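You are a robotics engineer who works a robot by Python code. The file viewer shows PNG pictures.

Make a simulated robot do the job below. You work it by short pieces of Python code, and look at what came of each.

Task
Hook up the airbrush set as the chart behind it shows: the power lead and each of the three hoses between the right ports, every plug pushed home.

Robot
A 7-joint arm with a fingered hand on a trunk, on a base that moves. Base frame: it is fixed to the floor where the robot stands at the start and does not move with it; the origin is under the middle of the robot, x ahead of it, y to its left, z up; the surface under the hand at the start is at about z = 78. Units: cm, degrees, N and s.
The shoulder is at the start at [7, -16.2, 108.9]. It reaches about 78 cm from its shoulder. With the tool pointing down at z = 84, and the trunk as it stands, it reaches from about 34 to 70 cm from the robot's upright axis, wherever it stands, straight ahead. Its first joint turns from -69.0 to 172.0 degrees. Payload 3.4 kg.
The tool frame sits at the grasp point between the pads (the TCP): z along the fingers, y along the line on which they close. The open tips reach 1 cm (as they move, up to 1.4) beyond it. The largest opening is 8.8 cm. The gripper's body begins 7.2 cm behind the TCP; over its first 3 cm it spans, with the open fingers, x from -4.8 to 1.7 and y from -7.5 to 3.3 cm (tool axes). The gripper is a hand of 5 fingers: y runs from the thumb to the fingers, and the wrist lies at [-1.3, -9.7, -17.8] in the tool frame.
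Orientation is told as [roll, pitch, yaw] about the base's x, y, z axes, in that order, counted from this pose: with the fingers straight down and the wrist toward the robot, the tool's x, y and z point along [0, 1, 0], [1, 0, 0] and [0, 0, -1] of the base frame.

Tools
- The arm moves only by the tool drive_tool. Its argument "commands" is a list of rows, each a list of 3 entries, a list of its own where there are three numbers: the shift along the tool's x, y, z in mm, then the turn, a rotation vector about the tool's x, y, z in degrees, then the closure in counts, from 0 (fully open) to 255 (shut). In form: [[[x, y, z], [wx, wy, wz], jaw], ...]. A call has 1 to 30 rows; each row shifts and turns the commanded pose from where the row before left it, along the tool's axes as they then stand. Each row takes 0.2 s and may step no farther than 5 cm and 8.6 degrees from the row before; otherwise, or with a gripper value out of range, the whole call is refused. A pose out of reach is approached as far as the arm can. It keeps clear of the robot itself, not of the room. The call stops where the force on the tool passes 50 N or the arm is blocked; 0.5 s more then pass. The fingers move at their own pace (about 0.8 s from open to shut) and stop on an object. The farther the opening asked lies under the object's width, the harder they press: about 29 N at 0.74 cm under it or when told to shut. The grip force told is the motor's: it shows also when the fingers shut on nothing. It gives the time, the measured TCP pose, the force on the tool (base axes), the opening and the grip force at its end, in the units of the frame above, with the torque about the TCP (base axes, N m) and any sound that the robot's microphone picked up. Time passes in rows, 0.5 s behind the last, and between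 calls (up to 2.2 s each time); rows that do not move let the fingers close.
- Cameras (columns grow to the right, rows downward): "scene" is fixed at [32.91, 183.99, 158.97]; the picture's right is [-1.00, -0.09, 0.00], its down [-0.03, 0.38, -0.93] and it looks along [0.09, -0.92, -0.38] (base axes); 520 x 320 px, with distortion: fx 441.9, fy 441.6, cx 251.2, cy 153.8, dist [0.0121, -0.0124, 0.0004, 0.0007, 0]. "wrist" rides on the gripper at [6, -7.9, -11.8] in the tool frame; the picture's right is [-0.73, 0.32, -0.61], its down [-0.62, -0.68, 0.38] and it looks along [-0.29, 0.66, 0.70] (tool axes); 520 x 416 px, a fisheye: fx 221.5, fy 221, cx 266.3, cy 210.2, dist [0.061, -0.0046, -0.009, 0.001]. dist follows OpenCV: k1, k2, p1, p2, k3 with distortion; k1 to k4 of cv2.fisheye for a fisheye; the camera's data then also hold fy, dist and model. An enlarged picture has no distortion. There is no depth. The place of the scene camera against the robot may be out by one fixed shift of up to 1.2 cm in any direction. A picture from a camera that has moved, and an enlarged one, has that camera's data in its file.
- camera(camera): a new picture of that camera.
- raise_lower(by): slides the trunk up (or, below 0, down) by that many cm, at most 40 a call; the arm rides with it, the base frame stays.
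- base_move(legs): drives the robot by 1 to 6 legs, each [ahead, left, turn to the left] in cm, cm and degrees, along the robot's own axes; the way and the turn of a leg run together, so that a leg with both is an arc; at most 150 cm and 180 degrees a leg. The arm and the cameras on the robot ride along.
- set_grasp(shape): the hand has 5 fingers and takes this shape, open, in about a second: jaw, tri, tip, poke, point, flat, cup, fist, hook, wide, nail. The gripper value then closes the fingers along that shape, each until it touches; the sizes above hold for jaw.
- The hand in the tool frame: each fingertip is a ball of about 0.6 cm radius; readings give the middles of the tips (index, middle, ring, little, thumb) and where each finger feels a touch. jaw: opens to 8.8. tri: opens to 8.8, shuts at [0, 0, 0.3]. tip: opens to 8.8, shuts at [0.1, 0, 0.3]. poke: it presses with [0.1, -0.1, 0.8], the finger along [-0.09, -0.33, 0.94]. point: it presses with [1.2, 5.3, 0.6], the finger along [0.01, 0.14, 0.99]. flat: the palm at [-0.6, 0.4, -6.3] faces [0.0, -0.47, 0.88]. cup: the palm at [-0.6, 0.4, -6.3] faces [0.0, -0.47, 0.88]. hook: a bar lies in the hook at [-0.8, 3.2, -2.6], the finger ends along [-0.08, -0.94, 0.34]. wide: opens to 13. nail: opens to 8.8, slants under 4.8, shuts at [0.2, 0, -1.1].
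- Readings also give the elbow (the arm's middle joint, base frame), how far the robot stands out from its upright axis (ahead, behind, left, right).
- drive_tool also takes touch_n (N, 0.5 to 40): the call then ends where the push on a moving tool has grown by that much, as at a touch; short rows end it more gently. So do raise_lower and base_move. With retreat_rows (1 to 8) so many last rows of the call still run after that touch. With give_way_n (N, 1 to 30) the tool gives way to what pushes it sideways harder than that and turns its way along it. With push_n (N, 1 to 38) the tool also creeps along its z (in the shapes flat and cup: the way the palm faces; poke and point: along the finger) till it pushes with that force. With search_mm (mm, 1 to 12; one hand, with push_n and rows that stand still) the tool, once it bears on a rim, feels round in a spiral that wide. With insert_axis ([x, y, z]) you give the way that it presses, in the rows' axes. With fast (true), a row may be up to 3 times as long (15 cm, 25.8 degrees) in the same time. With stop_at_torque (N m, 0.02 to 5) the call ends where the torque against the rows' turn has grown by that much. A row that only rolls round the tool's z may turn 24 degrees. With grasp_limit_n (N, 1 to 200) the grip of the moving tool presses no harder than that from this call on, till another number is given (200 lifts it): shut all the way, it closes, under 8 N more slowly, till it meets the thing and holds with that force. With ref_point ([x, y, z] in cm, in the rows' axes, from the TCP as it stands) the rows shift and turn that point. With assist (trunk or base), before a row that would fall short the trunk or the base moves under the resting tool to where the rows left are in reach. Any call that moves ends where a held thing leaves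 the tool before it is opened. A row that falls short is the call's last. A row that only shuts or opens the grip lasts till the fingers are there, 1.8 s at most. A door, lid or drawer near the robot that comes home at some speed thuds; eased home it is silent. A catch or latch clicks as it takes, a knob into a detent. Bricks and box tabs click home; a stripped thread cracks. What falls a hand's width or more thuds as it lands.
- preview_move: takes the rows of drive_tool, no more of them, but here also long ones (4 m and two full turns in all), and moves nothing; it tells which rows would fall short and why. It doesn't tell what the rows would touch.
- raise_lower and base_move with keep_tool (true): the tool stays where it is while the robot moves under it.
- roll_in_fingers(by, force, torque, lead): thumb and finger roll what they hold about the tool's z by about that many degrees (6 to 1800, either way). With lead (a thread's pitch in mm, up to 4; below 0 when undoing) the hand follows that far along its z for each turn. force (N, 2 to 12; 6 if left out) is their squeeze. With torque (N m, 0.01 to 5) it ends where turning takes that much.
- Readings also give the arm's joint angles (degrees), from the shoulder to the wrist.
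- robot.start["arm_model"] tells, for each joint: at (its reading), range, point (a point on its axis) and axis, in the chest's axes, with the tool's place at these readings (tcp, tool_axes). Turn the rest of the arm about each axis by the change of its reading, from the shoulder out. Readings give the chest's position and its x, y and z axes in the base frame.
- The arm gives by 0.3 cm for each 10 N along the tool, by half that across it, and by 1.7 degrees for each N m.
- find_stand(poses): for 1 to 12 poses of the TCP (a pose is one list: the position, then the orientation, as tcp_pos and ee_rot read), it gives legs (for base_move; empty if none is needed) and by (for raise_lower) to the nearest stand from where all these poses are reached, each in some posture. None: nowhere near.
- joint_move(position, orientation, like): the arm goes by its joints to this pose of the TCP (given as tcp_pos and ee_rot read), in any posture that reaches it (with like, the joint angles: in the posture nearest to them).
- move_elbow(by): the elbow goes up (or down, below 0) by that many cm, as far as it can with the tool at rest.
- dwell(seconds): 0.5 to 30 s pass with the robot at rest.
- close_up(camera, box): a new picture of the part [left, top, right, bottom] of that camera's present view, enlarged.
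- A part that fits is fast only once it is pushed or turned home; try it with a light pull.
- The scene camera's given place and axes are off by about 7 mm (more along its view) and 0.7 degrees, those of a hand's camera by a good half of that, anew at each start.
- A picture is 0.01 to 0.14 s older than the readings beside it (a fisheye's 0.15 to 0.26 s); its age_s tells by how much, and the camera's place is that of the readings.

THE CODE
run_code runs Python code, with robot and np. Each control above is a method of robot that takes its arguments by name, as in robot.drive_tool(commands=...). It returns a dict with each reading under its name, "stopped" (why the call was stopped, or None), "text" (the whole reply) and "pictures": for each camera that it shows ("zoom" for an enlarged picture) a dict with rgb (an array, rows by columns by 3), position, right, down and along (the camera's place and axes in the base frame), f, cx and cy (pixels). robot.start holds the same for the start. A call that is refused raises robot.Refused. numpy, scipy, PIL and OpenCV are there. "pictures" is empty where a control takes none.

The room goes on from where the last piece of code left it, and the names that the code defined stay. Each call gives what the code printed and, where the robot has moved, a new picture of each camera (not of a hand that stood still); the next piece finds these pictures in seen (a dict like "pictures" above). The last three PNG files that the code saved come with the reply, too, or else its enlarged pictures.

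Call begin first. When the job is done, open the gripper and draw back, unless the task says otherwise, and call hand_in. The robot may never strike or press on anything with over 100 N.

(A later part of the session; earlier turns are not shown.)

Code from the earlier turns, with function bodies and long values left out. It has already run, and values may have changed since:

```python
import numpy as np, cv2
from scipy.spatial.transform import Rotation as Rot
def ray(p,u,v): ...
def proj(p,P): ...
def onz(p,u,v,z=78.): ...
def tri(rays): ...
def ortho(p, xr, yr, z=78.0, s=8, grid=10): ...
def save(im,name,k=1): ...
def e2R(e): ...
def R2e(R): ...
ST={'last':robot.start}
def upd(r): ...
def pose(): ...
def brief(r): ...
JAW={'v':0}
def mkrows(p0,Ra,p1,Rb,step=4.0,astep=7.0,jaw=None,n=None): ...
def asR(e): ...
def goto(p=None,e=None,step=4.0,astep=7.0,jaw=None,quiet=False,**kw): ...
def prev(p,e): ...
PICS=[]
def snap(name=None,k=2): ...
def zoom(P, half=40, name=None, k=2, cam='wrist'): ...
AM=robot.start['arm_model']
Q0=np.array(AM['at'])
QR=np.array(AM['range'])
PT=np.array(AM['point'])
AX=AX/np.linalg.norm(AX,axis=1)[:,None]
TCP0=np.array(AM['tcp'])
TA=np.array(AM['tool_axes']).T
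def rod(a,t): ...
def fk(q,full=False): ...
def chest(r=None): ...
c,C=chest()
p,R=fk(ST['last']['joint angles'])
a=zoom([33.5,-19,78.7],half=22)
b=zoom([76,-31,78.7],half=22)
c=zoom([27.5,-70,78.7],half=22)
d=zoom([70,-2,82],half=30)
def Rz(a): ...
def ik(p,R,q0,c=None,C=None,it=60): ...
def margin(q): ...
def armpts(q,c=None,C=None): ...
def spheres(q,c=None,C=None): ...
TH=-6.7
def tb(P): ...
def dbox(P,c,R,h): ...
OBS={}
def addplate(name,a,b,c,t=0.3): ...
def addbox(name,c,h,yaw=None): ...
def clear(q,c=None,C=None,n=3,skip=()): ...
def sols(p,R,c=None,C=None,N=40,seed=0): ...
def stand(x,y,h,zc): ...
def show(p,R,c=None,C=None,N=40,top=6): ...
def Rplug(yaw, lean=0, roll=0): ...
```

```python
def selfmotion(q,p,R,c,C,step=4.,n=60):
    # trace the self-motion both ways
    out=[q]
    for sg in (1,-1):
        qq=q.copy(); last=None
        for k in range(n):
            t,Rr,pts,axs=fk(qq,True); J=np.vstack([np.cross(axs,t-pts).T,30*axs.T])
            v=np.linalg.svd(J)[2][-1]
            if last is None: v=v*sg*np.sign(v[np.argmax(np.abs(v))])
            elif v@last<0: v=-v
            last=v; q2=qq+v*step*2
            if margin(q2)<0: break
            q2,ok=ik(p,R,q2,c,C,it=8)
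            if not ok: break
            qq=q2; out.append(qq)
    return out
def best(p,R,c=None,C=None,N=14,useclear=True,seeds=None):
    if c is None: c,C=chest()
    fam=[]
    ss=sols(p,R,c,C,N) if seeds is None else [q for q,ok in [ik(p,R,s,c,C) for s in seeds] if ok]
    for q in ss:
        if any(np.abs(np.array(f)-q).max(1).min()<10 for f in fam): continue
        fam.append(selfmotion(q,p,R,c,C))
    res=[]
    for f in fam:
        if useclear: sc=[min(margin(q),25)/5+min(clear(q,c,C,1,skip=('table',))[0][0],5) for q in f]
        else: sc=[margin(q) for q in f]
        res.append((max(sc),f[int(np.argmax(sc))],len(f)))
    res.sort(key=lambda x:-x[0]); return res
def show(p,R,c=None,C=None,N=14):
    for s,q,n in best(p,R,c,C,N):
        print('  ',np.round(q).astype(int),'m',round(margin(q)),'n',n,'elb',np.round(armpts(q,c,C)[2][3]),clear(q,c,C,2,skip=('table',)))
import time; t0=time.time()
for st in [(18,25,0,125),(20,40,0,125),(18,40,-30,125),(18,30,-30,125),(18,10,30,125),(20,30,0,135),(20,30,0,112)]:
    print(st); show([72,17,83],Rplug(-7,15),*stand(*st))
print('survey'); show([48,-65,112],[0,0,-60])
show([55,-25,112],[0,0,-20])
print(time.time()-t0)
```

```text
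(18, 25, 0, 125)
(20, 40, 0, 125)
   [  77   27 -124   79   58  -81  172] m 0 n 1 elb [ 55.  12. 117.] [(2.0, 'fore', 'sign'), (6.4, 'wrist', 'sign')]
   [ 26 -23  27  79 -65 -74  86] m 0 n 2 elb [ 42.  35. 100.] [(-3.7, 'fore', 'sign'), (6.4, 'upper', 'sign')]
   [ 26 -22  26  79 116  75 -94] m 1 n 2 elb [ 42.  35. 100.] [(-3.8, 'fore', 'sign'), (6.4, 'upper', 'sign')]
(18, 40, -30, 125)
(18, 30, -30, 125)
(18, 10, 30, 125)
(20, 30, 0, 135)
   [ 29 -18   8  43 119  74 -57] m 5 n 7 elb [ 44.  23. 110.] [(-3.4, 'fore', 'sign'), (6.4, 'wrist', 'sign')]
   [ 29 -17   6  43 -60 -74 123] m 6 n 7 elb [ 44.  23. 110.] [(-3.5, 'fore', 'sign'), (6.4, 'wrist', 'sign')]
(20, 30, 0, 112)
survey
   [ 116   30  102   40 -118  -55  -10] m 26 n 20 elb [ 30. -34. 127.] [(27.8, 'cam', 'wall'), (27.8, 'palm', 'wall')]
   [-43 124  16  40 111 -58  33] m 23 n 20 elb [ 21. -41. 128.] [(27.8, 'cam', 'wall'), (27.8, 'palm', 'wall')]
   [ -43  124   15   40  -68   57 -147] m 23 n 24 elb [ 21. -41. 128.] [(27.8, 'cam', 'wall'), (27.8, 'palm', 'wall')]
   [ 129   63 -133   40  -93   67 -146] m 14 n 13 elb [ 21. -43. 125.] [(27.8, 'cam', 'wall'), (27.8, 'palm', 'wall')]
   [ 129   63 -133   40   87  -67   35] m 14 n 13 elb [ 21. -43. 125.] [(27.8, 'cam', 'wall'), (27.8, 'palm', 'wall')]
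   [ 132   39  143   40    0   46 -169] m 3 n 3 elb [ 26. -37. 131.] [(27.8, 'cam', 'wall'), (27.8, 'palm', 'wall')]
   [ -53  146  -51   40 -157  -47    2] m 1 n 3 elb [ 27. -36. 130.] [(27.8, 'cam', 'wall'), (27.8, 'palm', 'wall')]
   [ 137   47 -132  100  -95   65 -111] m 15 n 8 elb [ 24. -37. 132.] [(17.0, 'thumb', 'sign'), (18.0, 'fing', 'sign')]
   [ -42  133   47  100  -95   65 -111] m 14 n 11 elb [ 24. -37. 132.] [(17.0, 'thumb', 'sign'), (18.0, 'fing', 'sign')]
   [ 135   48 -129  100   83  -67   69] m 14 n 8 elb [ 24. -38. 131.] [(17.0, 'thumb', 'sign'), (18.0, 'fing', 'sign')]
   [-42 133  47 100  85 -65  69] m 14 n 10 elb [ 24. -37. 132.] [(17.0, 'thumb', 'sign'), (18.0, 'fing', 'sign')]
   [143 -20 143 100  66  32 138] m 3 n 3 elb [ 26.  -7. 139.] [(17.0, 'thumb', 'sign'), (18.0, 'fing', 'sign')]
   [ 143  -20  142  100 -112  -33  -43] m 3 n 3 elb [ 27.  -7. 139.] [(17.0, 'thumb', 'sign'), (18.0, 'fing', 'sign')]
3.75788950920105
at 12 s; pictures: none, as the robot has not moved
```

```python
def jm(p,e,like=None):
    e=R2e(asR(e))
    kw={} if like is None else {'like':[float(x) for x in like]}
    r=upd(robot.joint_move(position=[float(x) for x in p],orientation=[float(x) for x in e],**kw)); brief(r); return r
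r=upd(robot.raise_lower(by=6)); brief(r)
res=best([45,-62,118],[0,0,-60]); show([45,-62,118],[0,0,-60])
```

```text
t 12.9 stop None pos [37.74, -39.61, 127.16] rot [0.3, 0.0, 0.1] F [1.1, 0.1, 0.1] T [0.0, 0.0, 0.0] w 0.67 ff 0.2
   q [15.3, 146.9, -24.5, 105.9, -27.2, 42.4, 164.1] elb [2.88, -33.84, 147.91] base [-0.12, 0.29, -0.0] chest [-0.01, -0.17, 122.85]
   [ 116   19   95   64 -102  -55  -26] m 26 n 18 elb [ 33. -29. 135.] [(31.1, 'cam', 'wall'), (31.2, 'palm', 'wall')]
   [ -22  122    0   64  -79   56 -132] m 25 n 24 elb [ 16. -42. 137.] [(31.1, 'cam', 'wall'), (31.2, 'palm', 'wall')]
   [-22 123  -2  64 103 -55  47] m 24 n 23 elb [ 16. -42. 137.] [(31.1, 'cam', 'wall'), (31.2, 'palm', 'wall')]
   [ 145   33  139   64   -8   34 -165] m 7 n 5 elb [ 23. -34. 142.] [(31.1, 'cam', 'wall'), (31.2, 'palm', 'wall')]
   [ 146   73 -141   64   75  -74   47] m 6 n 6 elb [ 15. -45. 131.] [(31.1, 'cam', 'wall'), (31.2, 'palm', 'wall')]
   [148  36 144  64 160 -35  23] m 3 n 2 elb [ 22. -36. 142.] [(31.1, 'cam', 'wall'), (31.2, 'palm', 'wall')]
at 13 s; pictures: scene, wrist
```

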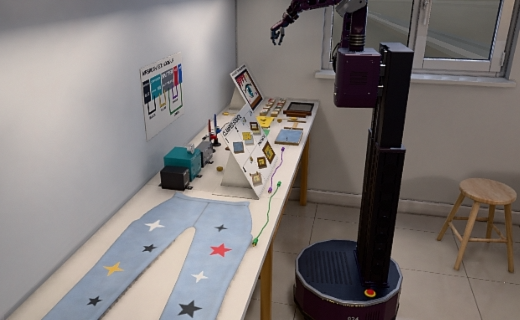

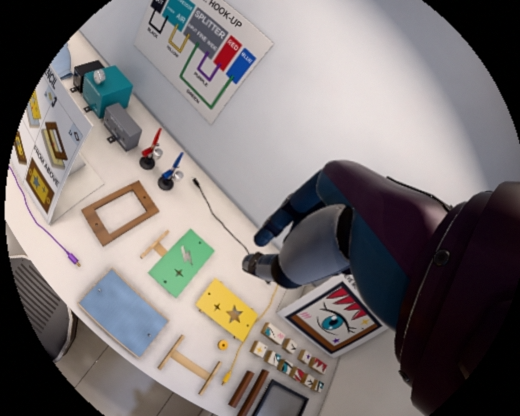

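```python
r=jm([45,-62,118],[0,0,-60],like=[-22,123,-2,64,103,-55,47])
p=snap('a.png'); save(ortho(p,(15,90),(-100,0),s=10),'b.png')
```

```text
t 16.1 stop None pos [44.98, -62.15, 117.97] rot [0.1, 0.0, -60.1] F [1.0, 0.1, 0.0] T [0.0, -0.03, -0.01] w 0.67 ff 0.0
   q [-21.0, 121.8, 0.6, 64.9, 99.5, -56.5, 48.8] elb [15.41, -42.41, 137.08] base [-0.12, 0.29, -0.0] chest [-0.05, -0.38, 122.88]
at 16 s; pictures: scene, wrist, a.png, b.png
```

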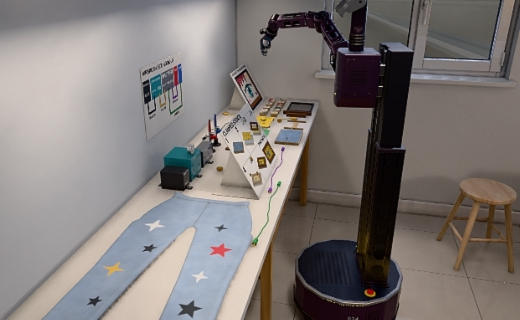

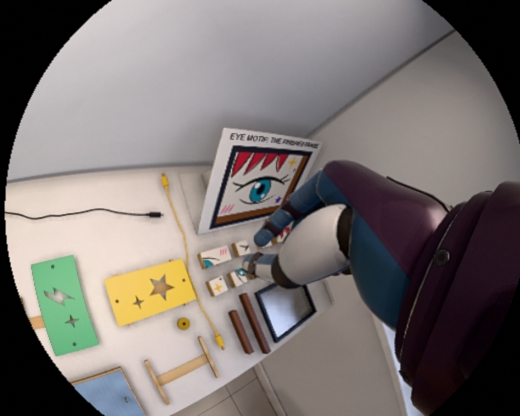

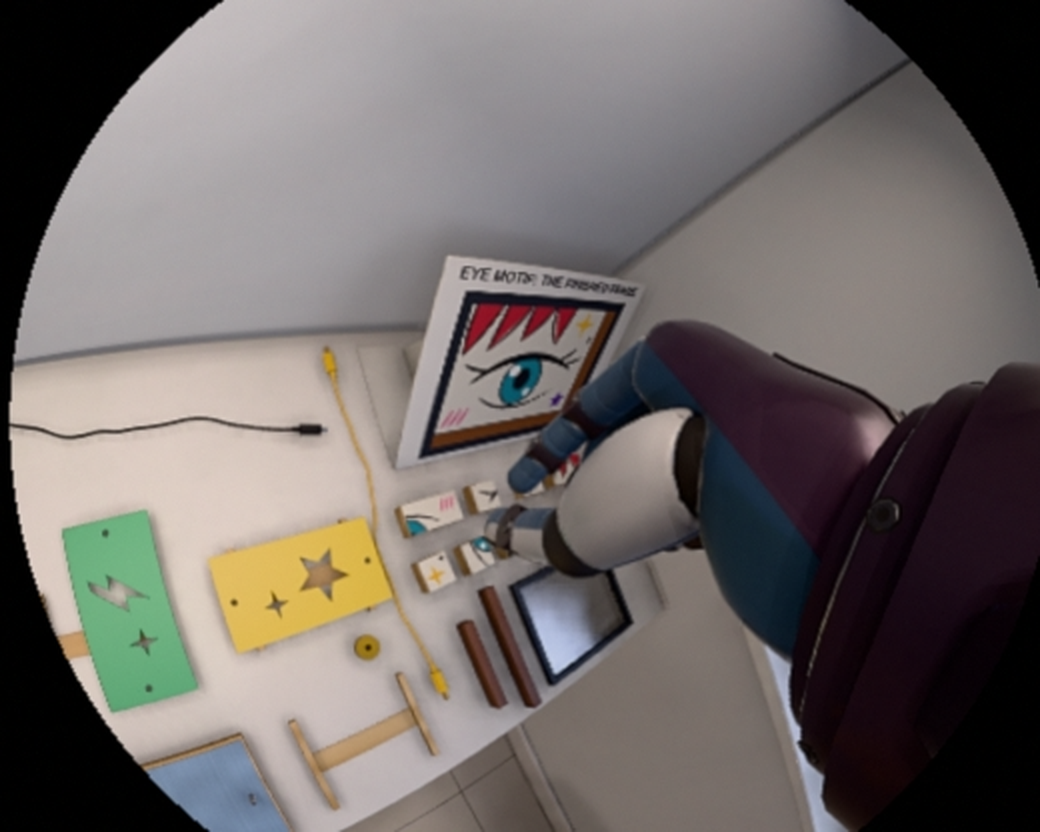

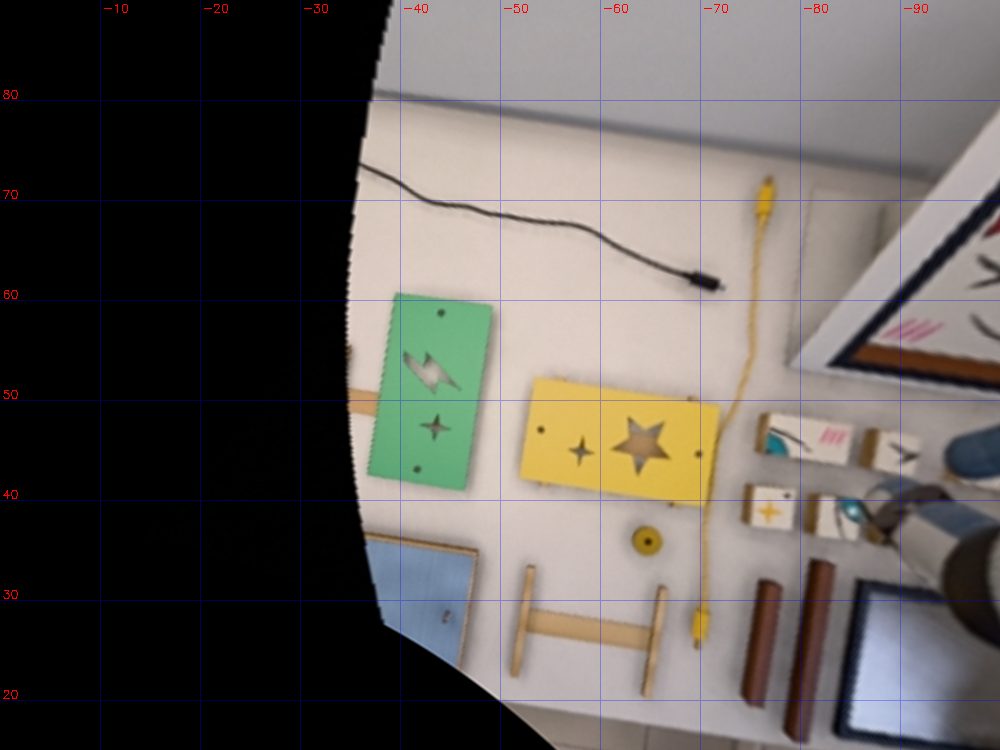

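```python
a=zoom([44,-71,78.5],half=35); b=zoom([61.8,-70.5,78.7],half=22); c=zoom([70,-76.5,78.7],half=22); d=zoom([27.5,-70,78.7],half=22)
print([x['rgb'].shape for x in (a,b,c,d)],[x['f'] for x in (a,b,c,d)])
def tile(zs,name,k=1):
    ims=[z['rgb'] if isinstance(z,dict) else z for z in zs]
    H=max(i.shape[0] for i in ims); W=max(i.shape[1] for i in ims)
    ims=[np.pad(i,((0,H-i.shape[0]),(0,W-i.shape[1]),(0,0))) for i in ims]
    if len(ims)%2: ims.append(np.zeros_like(ims[0]))
    save(np.vstack([np.hstack(ims[i:i+2]) for i in range(0,len(ims),2)]),name,k)
tile([a,b,c,d],'a.png')
```

```text
[(520, 520, 3), (520, 520, 3), (520, 520, 3), (520, 520, 3)] [1349.4, 1939.8, 1939.8, 1939.8]
at 16 s; pictures: a.png
```

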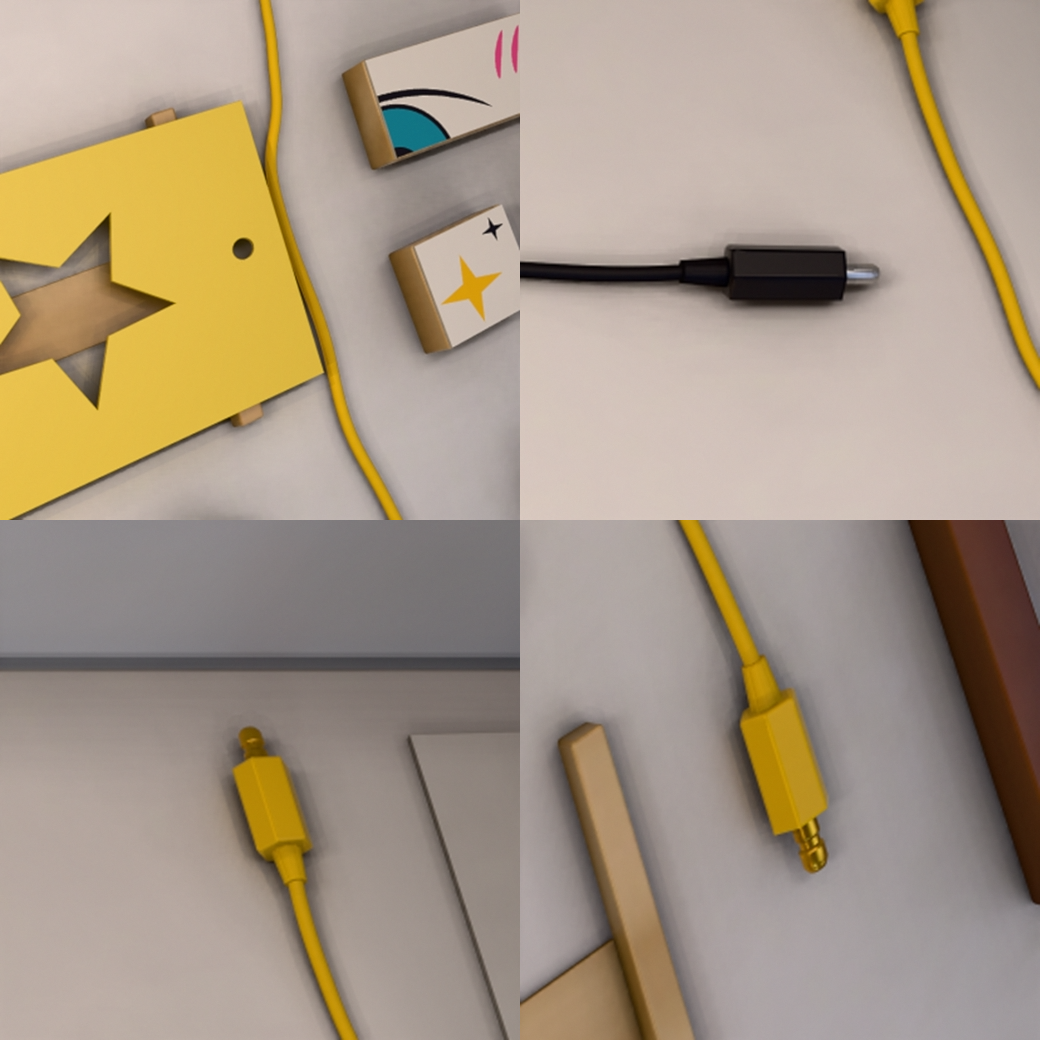

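```python
prev([55,-30,114],[0,0,-10])
r=goto([55,-30,114],[0,0,-10])
p=snap('a.png'); save(ortho(p,(25,95),(-60,40),s=10),'b.png')
```

```text
every row is in reach
fingertips at the last pose, as now bent (base frame): [[55.9, -29.9, 113.6], [54.5, -30.5, 117.9], [54.0, -31.8, 118.6], [53.7, -32.8, 119.2], [53.9, -29.7, 113.7]]
t 18.5 stop None pos [54.75, -29.95, 113.9] rot [0.1, 0.1, -10.0] F [0.0, 0.9, 0.0] T [0.02, -0.02, -0.02] w 0.67 ff 0.0
   q [-33.2, 134.8, 22.0, 100.2, 93.0, -40.2, 54.5] elb [21.93, -37.34, 140.11] base [-0.12, 0.29, -0.0] chest [-0.04, -0.33, 122.89]
at 19 s; pictures: scene, wrist, a.png, b.png
```

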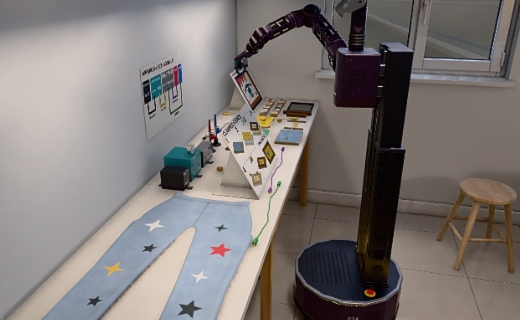

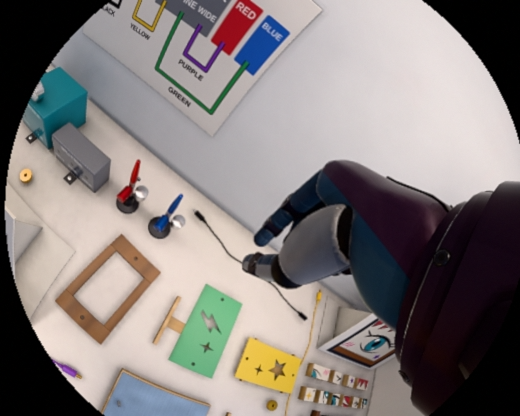

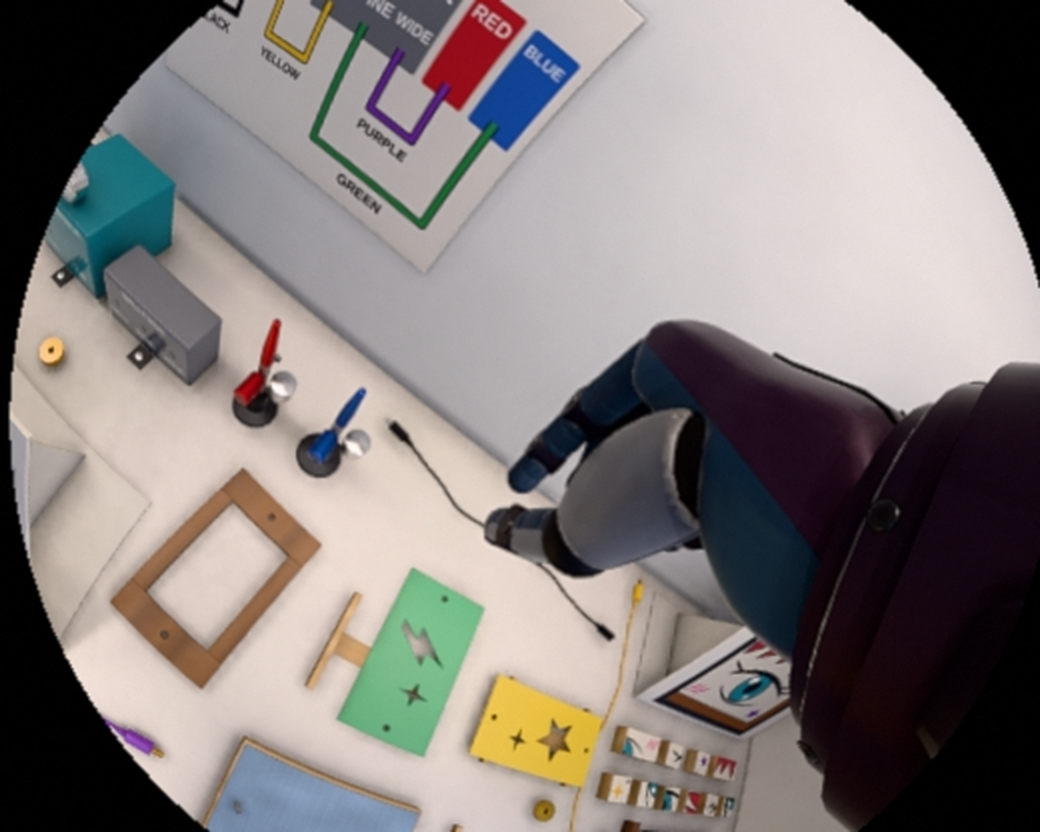

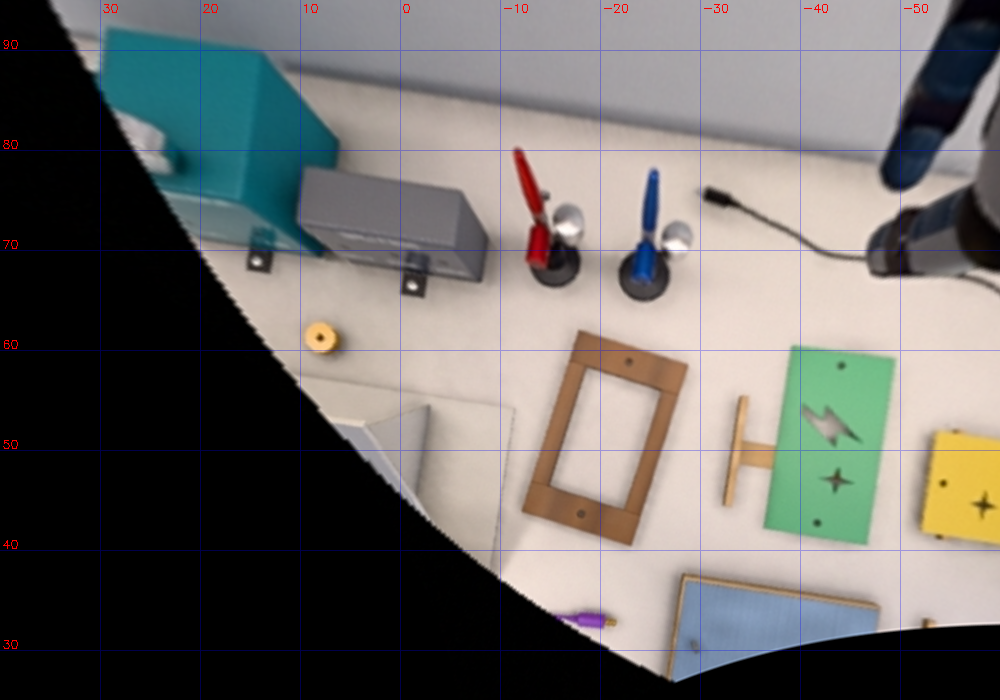

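```python
LM={'g1':[58.2,-44,79],'g2':[42.8,-41.8,79],'y1':[46.7,-54.2,79],'y2':[44.4,-69.5,79],'nutA':[61.2,8,79],'nutB':[35.8,-64.5,79],'f1':[58.6,-22.8,78.8],'f2':[43.7,-18.2,78.8]}
VIEWS=[]
def occl(p,P):
    u,v=proj(p,P)
    if np.hypot(u-266,v-210)>238 or not(12<u<508 and 12<v<404): return True
    poly=np.array([[235,262],[250,232],[290,195],[322,155],[370,158],[450,190],[520,170],[520,416],[395,416],[390,340],[345,285],[290,300],[240,282]],np.float32)
    return cv2.pointPolygonTest(poly,(float(u),float(v)),True)>-4
def view(names,half=14):
    p=snap(); V={'p':p,'z':{}}
    for n in names:
        if occl(p,LM[n]): continue
        V['z'][n]=zoom(tuple(proj(p,LM[n])),half=half)
    VIEWS.append(V); return V
def sheet(V,name,cols=4,sz=260,mark=None):
    ims=[]
    for n,z in V['z'].items():
        im=z['rgb'].copy()
        if mark and n in mark:
            cv2.drawMarker(im,tuple(int(round(x)) for x in mark[n]),(255,0,0),cv2.MARKER_CROSS,16,2)
        im=cv2.resize(im,(sz,sz),interpolation=cv2.INTER_AREA); cv2.putText(im,n,(3,14),0,0.5,(255,0,0),1); ims.append(im)
    while len(ims)%cols: ims.append(np.zeros_like(ims[0]))
    save(np.vstack([np.hstack(ims[i:i+cols]) for i in range(0,len(ims),cols)]),name)
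V=view(list(LM)); sheet(V,'a.png')
prev([56,-33,100],[0,-25,25])
q,ok=ik([56,-33,100],[0,-25,25],ST['last']['joint angles']); print(q,ok,clear(q))
```

```text
every row is in reach
fingertips at the last pose, as now bent (base frame): [[57.1, -32.4, 100.2], [54.8, -34.4, 103.5], [54.8, -35.9, 104.0], [54.9, -36.9, 104.5], [55.4, -33.3, 99.4]]
[-64.58414734 112.61170015  31.58336817  91.30947881  47.11804212
  10.26818377  48.63688129] True [(21.6, 'palm', 'sign'), (21.7, 'cam', 'sign'), (21.9, 'fing', 'sign')]
at 19 s; pictures: scene, wrist, a.png
```

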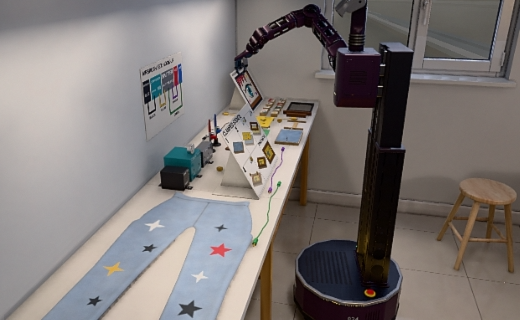

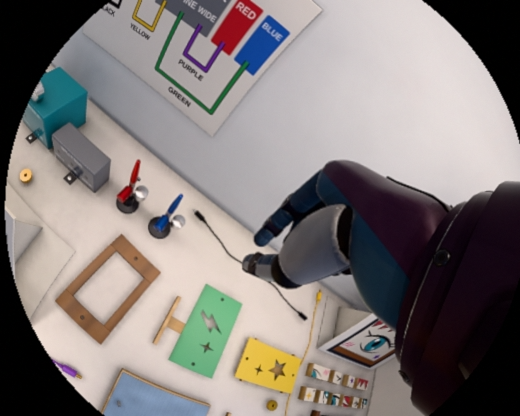

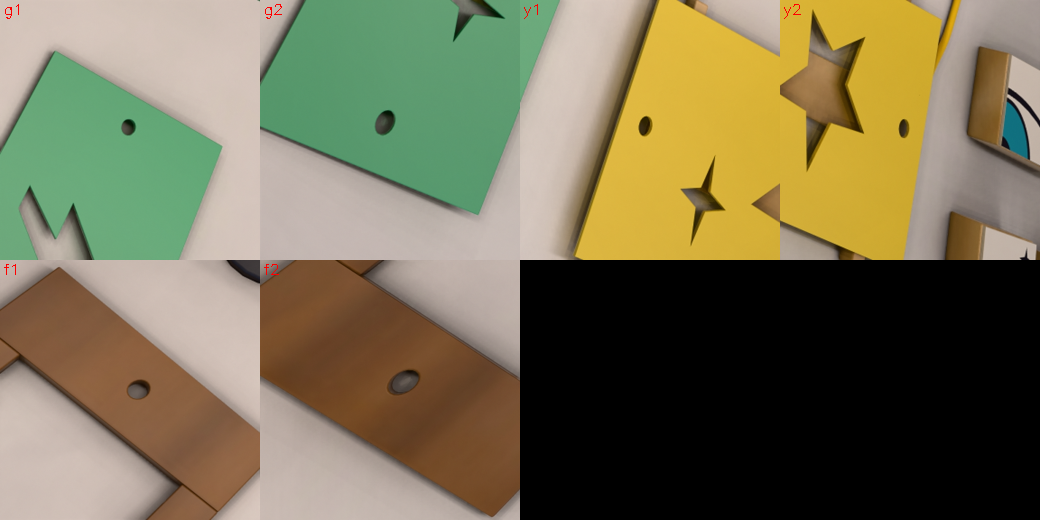

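```python
def safe_goto(p,e,minc=4,skip=(),**kw):
    p0,Ra=pose(); Rb=asR(e); q=np.array(ST['last']['joint angles'],float)
    rv=Rot.from_matrix(Ra.T@Rb).as_rotvec(); worst=(99,)
    for s in np.linspace(0,1,13)[1:]:
        q,ok=ik(p0+(np.array(p)-p0)*s,Ra@Rot.from_rotvec(rv*s).as_matrix(),q)
        worst=min(worst,clear(q,skip=skip)[0])
    rows=mkrows(p0,Ra,np.array(p,float),Rb)
    if len(rows)>30: rows=mkrows(p0,Ra,np.array(p,float),Rb,n=30)
    t=robot.preview_move(commands=rows)['text'].split('\n')[0]
    if worst[0]<minc or not t.startswith('every row'):
        print('NOT MOVED',p,worst,t); return None
    return goto(p,e,**kw)
addplate('eye',[53.5,-79,78],[50,-110,78],[67,-81,102])
addbox('brushes',[70,-20,86],[3.5,8,8.2]); addbox('splitter',[70.5,-1.5,81.3],[2.3,7,3.4]); addbox('comp',[75.5,14,83.5],[5,7,5.6]); addbox('batt',[76.5,25.5,81.5],[4,3.6,3.6])
names=['g1','g2','y1','y2','f1','f2']
for pp,e in [([52,-52,96],[0,10,-10]),([45,-55,94],[0,0,-60]),([54,-40,94],[0,0,40]),([44,-44,95],[-15,10,10])]:
    if safe_goto(pp,e) is not None:
        V=view(names); print(list(V['z']))
r=safe_goto([56,-33,100],[0,-25,25])
p=snap('a.png')
```

```text
t 21.0 stop None pos [52.15, -51.94, 96.17] rot [0.1, 10.2, -9.6] F [-0.5, 0.2, -0.2] T [-0.02, -0.04, 0.04] w 0.67 ff 0.0
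   q [-67.2, 125.3, 15.7, 55.7, 150.2, -31.8, -21.6] elb [25.07, -41.02, 127.48] base [-0.12, 0.29, -0.0] chest [0.17, -0.31, 123.14]
['g1', 'g2', 'y1', 'y2', 'f1']
NOT MOVED [45, -55, 94] (17.9, 'fing', 'table') would fall short: row 8 (row 8: joint 2, 5 at its end (1 is at the shoulder); short by 0.8 cm and 6.0 degrees; another posture of the arm reaches the last pose; with assist the robot looks for a place from which the rows are in reach)
NOT MOVED [54, -40, 94] (15.2, 'fing', 'brushes') would fall short: row 4, 5, 6, 7, 8 (row 4: joint 1, 5 at its end (1 is at the shoulder); short by 0.7 cm and 3.0 degrees; another posture of the arm reaches the last pose; with assist the robot looks for a place from which the rows are in reach)
t 22.3 stop None pos [44.06, -43.9, 95.09] rot [-15.6, 9.6, 9.6] F [-0.1, -0.6, 0.4] T [0.01, 0.01, 0.0] w 0.67 ff 0.0
   q [-47.9, 143.3, -21.4, 102.8, 134.4, 11.1, -11.8] elb [26.7, -35.54, 137.35] base [-0.12, 0.29, -0.0] chest [0.09, -0.28, 123.12]
['g1', 'g2', 'y1', 'y2', 'f1']
NOT MOVED [56, -33, 100] (14.4, 'fing', 'brushes') would fall short: row 6 (row 6: joint 1, 5 at its end (1 is at the shoulder); short by 1.8 cm and 5.0 degrees; another posture of the arm reaches the last pose; with assist the robot looks for a place from which the rows are in reach)
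at 22 s; pictures: scene, wrist, a.png
```

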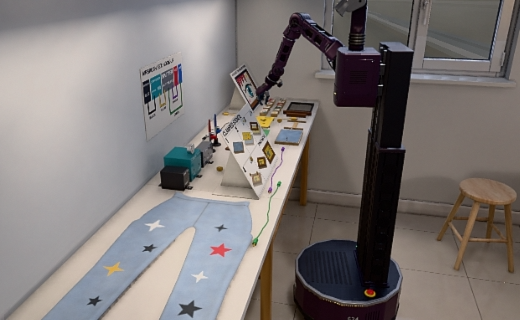

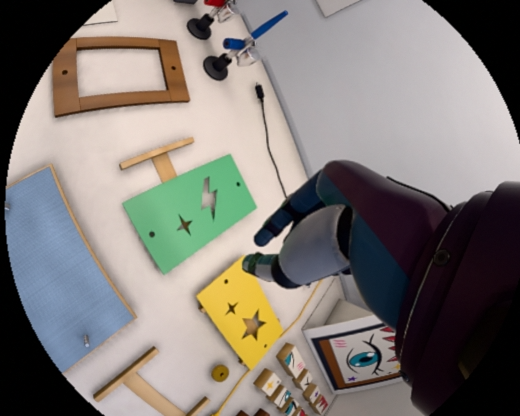

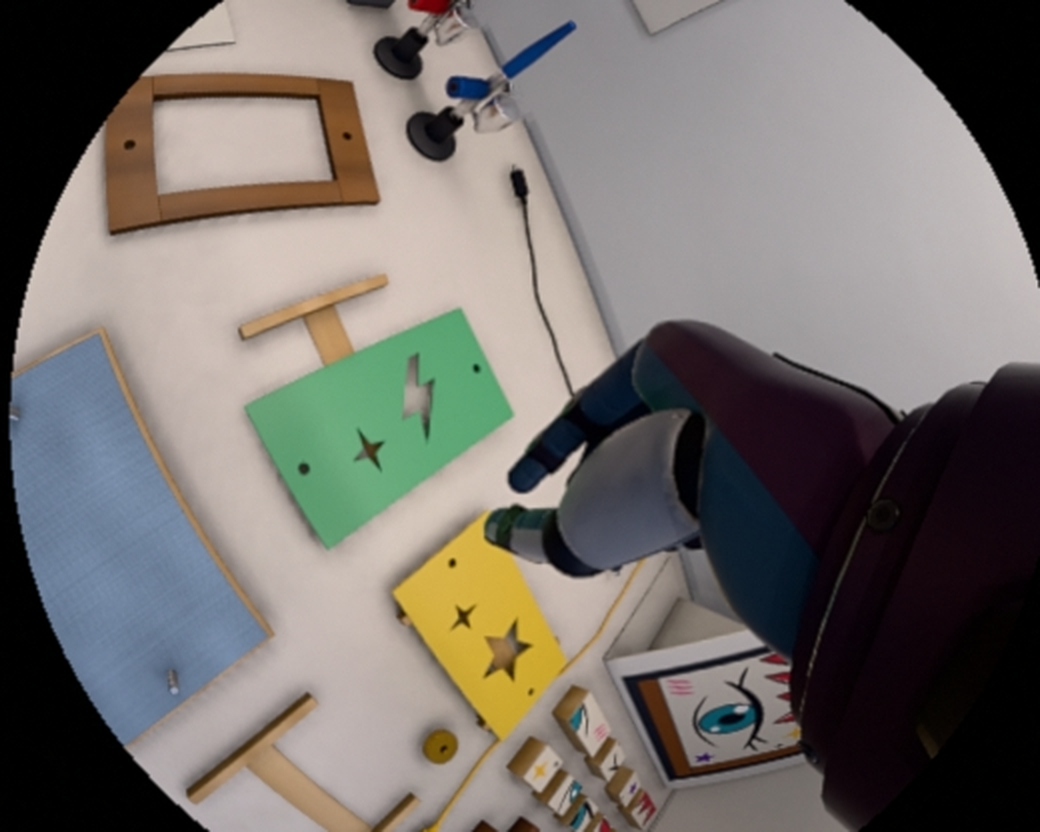

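```python
def jpath(q1,q0=None):
    q0=np.array(ST['last']['joint angles'],float) if q0 is None else q0
    w=min(clear(q0+(q1-q0)*s)[0] for s in np.linspace(0,1,21)); return w
def options(p,e,N=20):
    q0=np.array(ST['last']['joint angles'],float); out=[]
    for s,q,n in best(p,asR(e),N=N):
        out.append((q,margin(q),np.abs(q-q0).max(),jpath(q)))
        print('  ',np.round(q).astype(int),'m',round(margin(q)),'n',n,'dq',round(np.abs(q-q0).max()),'path',out[-1][3])
    return out
safe_goto([44,-44,108],[-15,10,10])
for pp,e in [([56,-33,100],[0,-25,25]),([54,-40,94],[0,0,40]),([45,-55,94],[0,0,-60]),([50,-38,94],[0,0,-100])]:
    print(pp,e); options(pp,e)
```

```text
t 23.8 stop None pos [43.98, -44.15, 107.61] rot [-14.8, 10.1, 10.3] F [0.8, 0.1, -0.5] T [-0.02, 0.0, -0.01] w 0.67 ff 0.1
   q [-19.3, 138.2, -20.5, 104.6, 126.5, -16.8, -12.0] elb [16.88, -37.61, 143.25] base [-0.12, 0.29, -0.0] chest [0.17, -0.32, 122.98]
[56, -33, 100] [0, -25, 25]
   [ 38  72 -46  92  98 -25 -25] m 52 n 32 dq 66 path (13.5, 'fing', 'brushes')
   [ 68  76 -84  92 -66  15 147] m 25 n 43 dq 192 path (13.5, 'fing', 'brushes')
   [ -54  132   -1   92  -90  -33 -156] m 12 n 13 dq 216 path (13.5, 'fing', 'brushes')
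   [ 111   70 -141   92 -153   -8 -115] m 6 n 5 dq 279 path (13.5, 'fing', 'brushes')
   [ 110   11  140   92  -58  -77 -141] m 4 n 2 dq 185 path (13.5, 'fing', 'brushes')
[54, -40, 94] [0, 0, 40]
   [ 65  64 -75  62 114 -54 -56] m 27 n 24 dq 85 path (14.4, 'fing', 'brushes')
   [  90   63 -117   62  -39   44  114] m 30 n 24 dq 166 path (14.4, 'fing', 'brushes')
   [  99   19  136   62  -89  -70 -123] m 11 n 6 dq 215 path (14.0, 'fing', 'table')
[45, -55, 94] [0, 0, -60]
   [  96   80 -120   86   52  -56   85] m 25 n 26 dq 115 path (14.2, 'fing', 'table')
   [ 95  10 119  86 118  34 123] m 28 n 27 dq 139 path (18.0, 'fing', 'table')
   [ 76   4  96  86 -53 -53 -40] m 27 n 27 dq 180 path (16.0, 'upper', 'sign')
   [-51 121  -1  86  63 -33 106] m 15 n 19 dq 118 path (18.0, 'fing', 'table')
   [ -51  122   -2   86 -117   32  -73] m 15 n 20 dq 244 path (17.5, 'fing', 'table')
[50, -38, 94] [0, 0, -100]
   [103 -12 135  84  18  31 -99] m 11 n 15 dq 156 path (12.1, 'cam', 'brushes')
   [ 100  -14  131   84 -153  -32   74] m 9 n 10 dq 279 path (12.1, 'cam', 'brushes')
   [  58  -19   61   84   96   76 -133] m 4 n 6 dq 157 path (9.0, 'fore', 'sign')
   [ 107   42 -144   84   82  -77  142] m 3 n 2 dq 154 path (4.4, 'fing', 'table')
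   [ 107   42 -145   84  -97   76  -38] m 2 n 2 dq 224 path (8.5, 'fing', 'table')
at 24 s; pictures: scene, wrist
```

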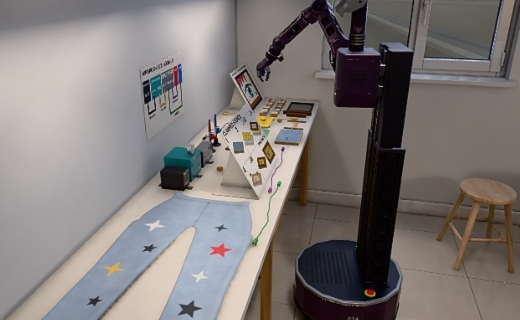

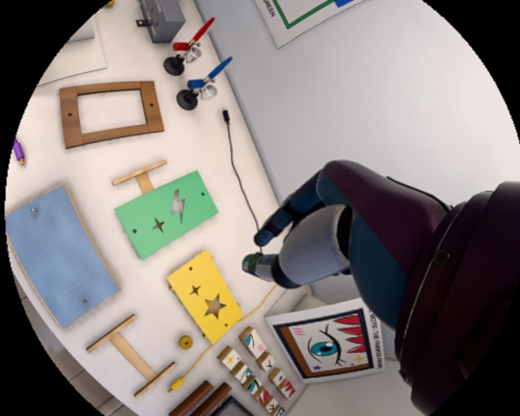

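```python
V=view(names); print(list(V['z']))
jm([45,-55,96],[0,0,-60],like=[96,80,-120,86,52,-56,85]); V=view(names); print(list(V['z']))
q=best([54,-40,96],asR([0,0,40]),seeds=[[65,64,-75,62,114,-54,-56]])[0][1]; print(jpath(q))
if jpath(q)[0]>8:
    jm([54,-40,96],[0,0,40],like=q); V=view(names); print(list(V['z']))
q=best([56,-33,100],asR([0,-25,25]),seeds=[[38,72,-46,92,98,-25,-25]])[0][1]; print(jpath(q))
if jpath(q)[0]>8:
    jm([56,-33,100],[0,-25,25],like=q); V=view(names); print(list(V['z']))
p=snap('a.png')
```

```text
['g1', 'g2', 'y1', 'y2', 'f1', 'f2']
t 27.5 stop None pos [45.05, -55.09, 96.05] rot [0.0, 0.0, -60.2] F [0.0, 0.1, -0.3] T [-0.01, 0.01, 0.03] w 0.67 ff 0.0
   q [75.1, 81.0, -94.4, 85.7, 49.8, -60.0, 82.1] elb [14.18, -46.17, 122.54] base [-0.12, 0.29, -0.0] chest [0.07, -0.36, 124.78]
['g1', 'g2', 'y1']
(15.0, 'fing', 'brushes')
t 30.4 stop None pos [54.07, -39.98, 95.91] rot [0.3, 0.1, 40.2] F [0.1, -0.4, -0.1] T [0.02, 0.0, 0.02] w 0.67 ff 0.1
   q [62.4, 63.2, -67.8, 61.4, 110.3, -57.2, -54.4] elb [21.89, -42.99, 118.11] base [-0.12, 0.29, -0.0] chest [0.07, -0.32, 124.75]
['g1', 'g2', 'f1', 'f2']
(12.8, 'fing', 'brushes')
t 31.9 stop None pos [55.99, -32.96, 100.2] rot [0.3, -25.1, 24.9] F [-0.1, -0.6, 0.9] T [-0.02, -0.01, 0.02] w 0.67 ff 0.1
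   q [36.7, 70.3, -45.3, 90.4, 98.2, -23.5, -27.2] elb [15.95, -44.62, 115.75] base [-0.12, 0.29, -0.0] chest [0.05, -0.32, 124.73]
['g1', 'f1']
at 32 s; pictures: scene, wrist, a.png
```

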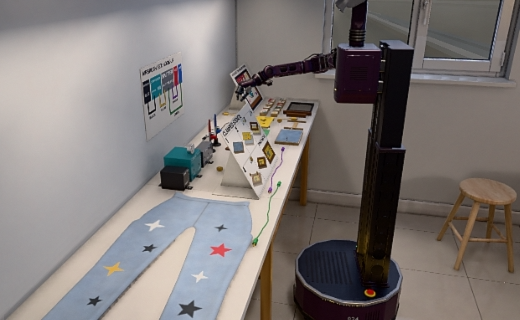

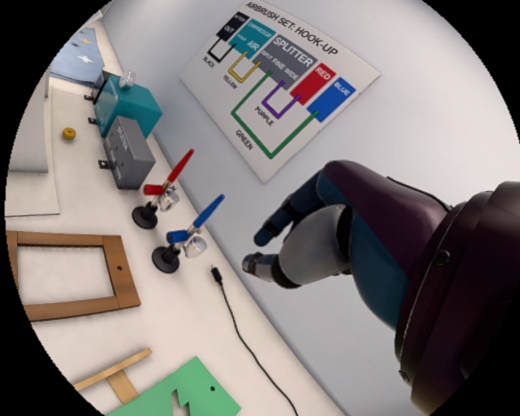

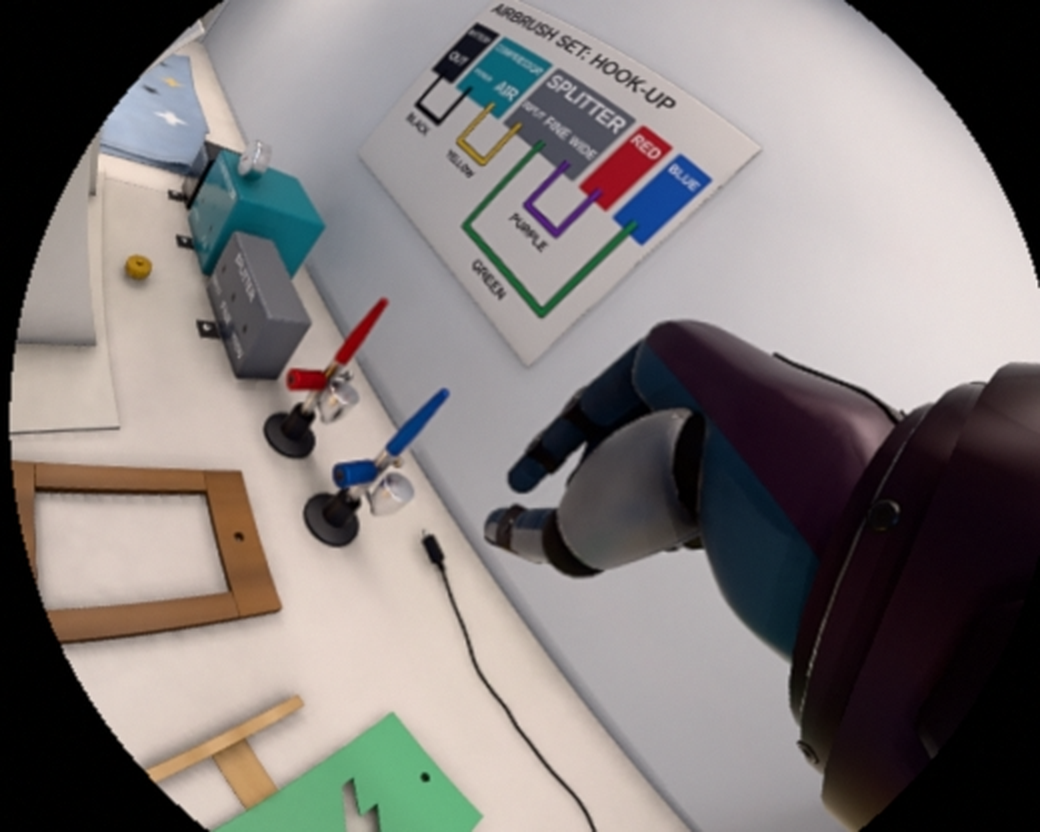

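```python
def findhole(z,guess,rad=110):
    im=cv2.GaussianBlur(z['rgb'],(0,0),1.0).astype(float)
    lab=cv2.cvtColor(im.astype(np.uint8),cv2.COLOR_RGB2LAB).astype(float)
    gu,gv=int(guess[0]),int(guess[1])
    ref=np.median(lab[max(gv-40,0):gv+40,max(gu-40,0):gu+40].reshape(-1,3),0)
    d=np.linalg.norm((lab-ref)*[0.5,1,1],axis=2)
    thr=0.5*np.linalg.norm(ref[1:]-128)
    m=(d>thr).astype(np.uint8)
    cs,_=cv2.findContours(m,cv2.RETR_LIST,cv2.CHAIN_APPROX_NONE); b=None
    for c in cs:
        a=cv2.contourArea(c)
        if a<80 or a>12000 or len(c)<8: continue
        (x,y),(A,B),ang=cv2.fitEllipse(c)
        if abs(a/(np.pi*A*B/4)-1)>0.08: continue
        dd=np.hypot(x-gu,y-gv)
        if dd<rad and (b is None or dd<b[0]): b=(dd,x,y)
    return None if b is None else (b[1],b[2])
OB=[]
allz={};mk={}
for i,V in enumerate(VIEWS):
    for n,z in V['z'].items():
        h=findhole(z,proj(z,LM[n]),rad=160)
        allz['%d%s'%(i,n)]=z
        if h: OB.append((i,n,z,h)); mk['%d%s'%(i,n)]=h
print(len(OB),len(allz))
sheet({'z':allz},'a.png',cols=7,sz=170,mark=mk)
for z in PICS[-40::6]:
    R=z['R']; print(np.round(R.T@(z['position']-z['tcp']),3),np.round(R.T@z['right'],4),np.round(R.T@z['along'],4))
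a=zoom([67,-15,85],half=30);b=zoom([66,-24,85],half=30);c=zoom([68.5,-1.5,82],half=30);d=zoom([71,17,83],half=24); PZ1=[a,b,c,d]
tile(PZ1,'b.png')
```

```text
31 31
[  6.001  -8.203 -11.795] [-0.7266  0.322  -0.6069] [-0.29    0.6569  0.6959]
[  6.001  -8.203 -11.795] [-0.7266  0.322  -0.6069] [-0.29    0.6569  0.6959]
[  5.993  -7.923 -11.803] [-0.7255  0.3242 -0.6071] [-0.2909  0.6549  0.6975]
[  5.843  -7.911 -11.699] [-0.7262  0.3242 -0.6063] [-0.2892  0.6561  0.697 ]
[  5.92   -8.058 -11.804] [-0.727   0.3214 -0.6069] [-0.2895  0.658   0.6952]
[  5.903  -8.074 -11.78 ] [-0.7251  0.3226 -0.6084] [-0.2917  0.6563  0.6957]
[  5.996  -8.169 -11.824] [-0.7249  0.3216 -0.6092] [-0.293   0.6563  0.6953]
at 32 s; pictures: a.png, b.png
```

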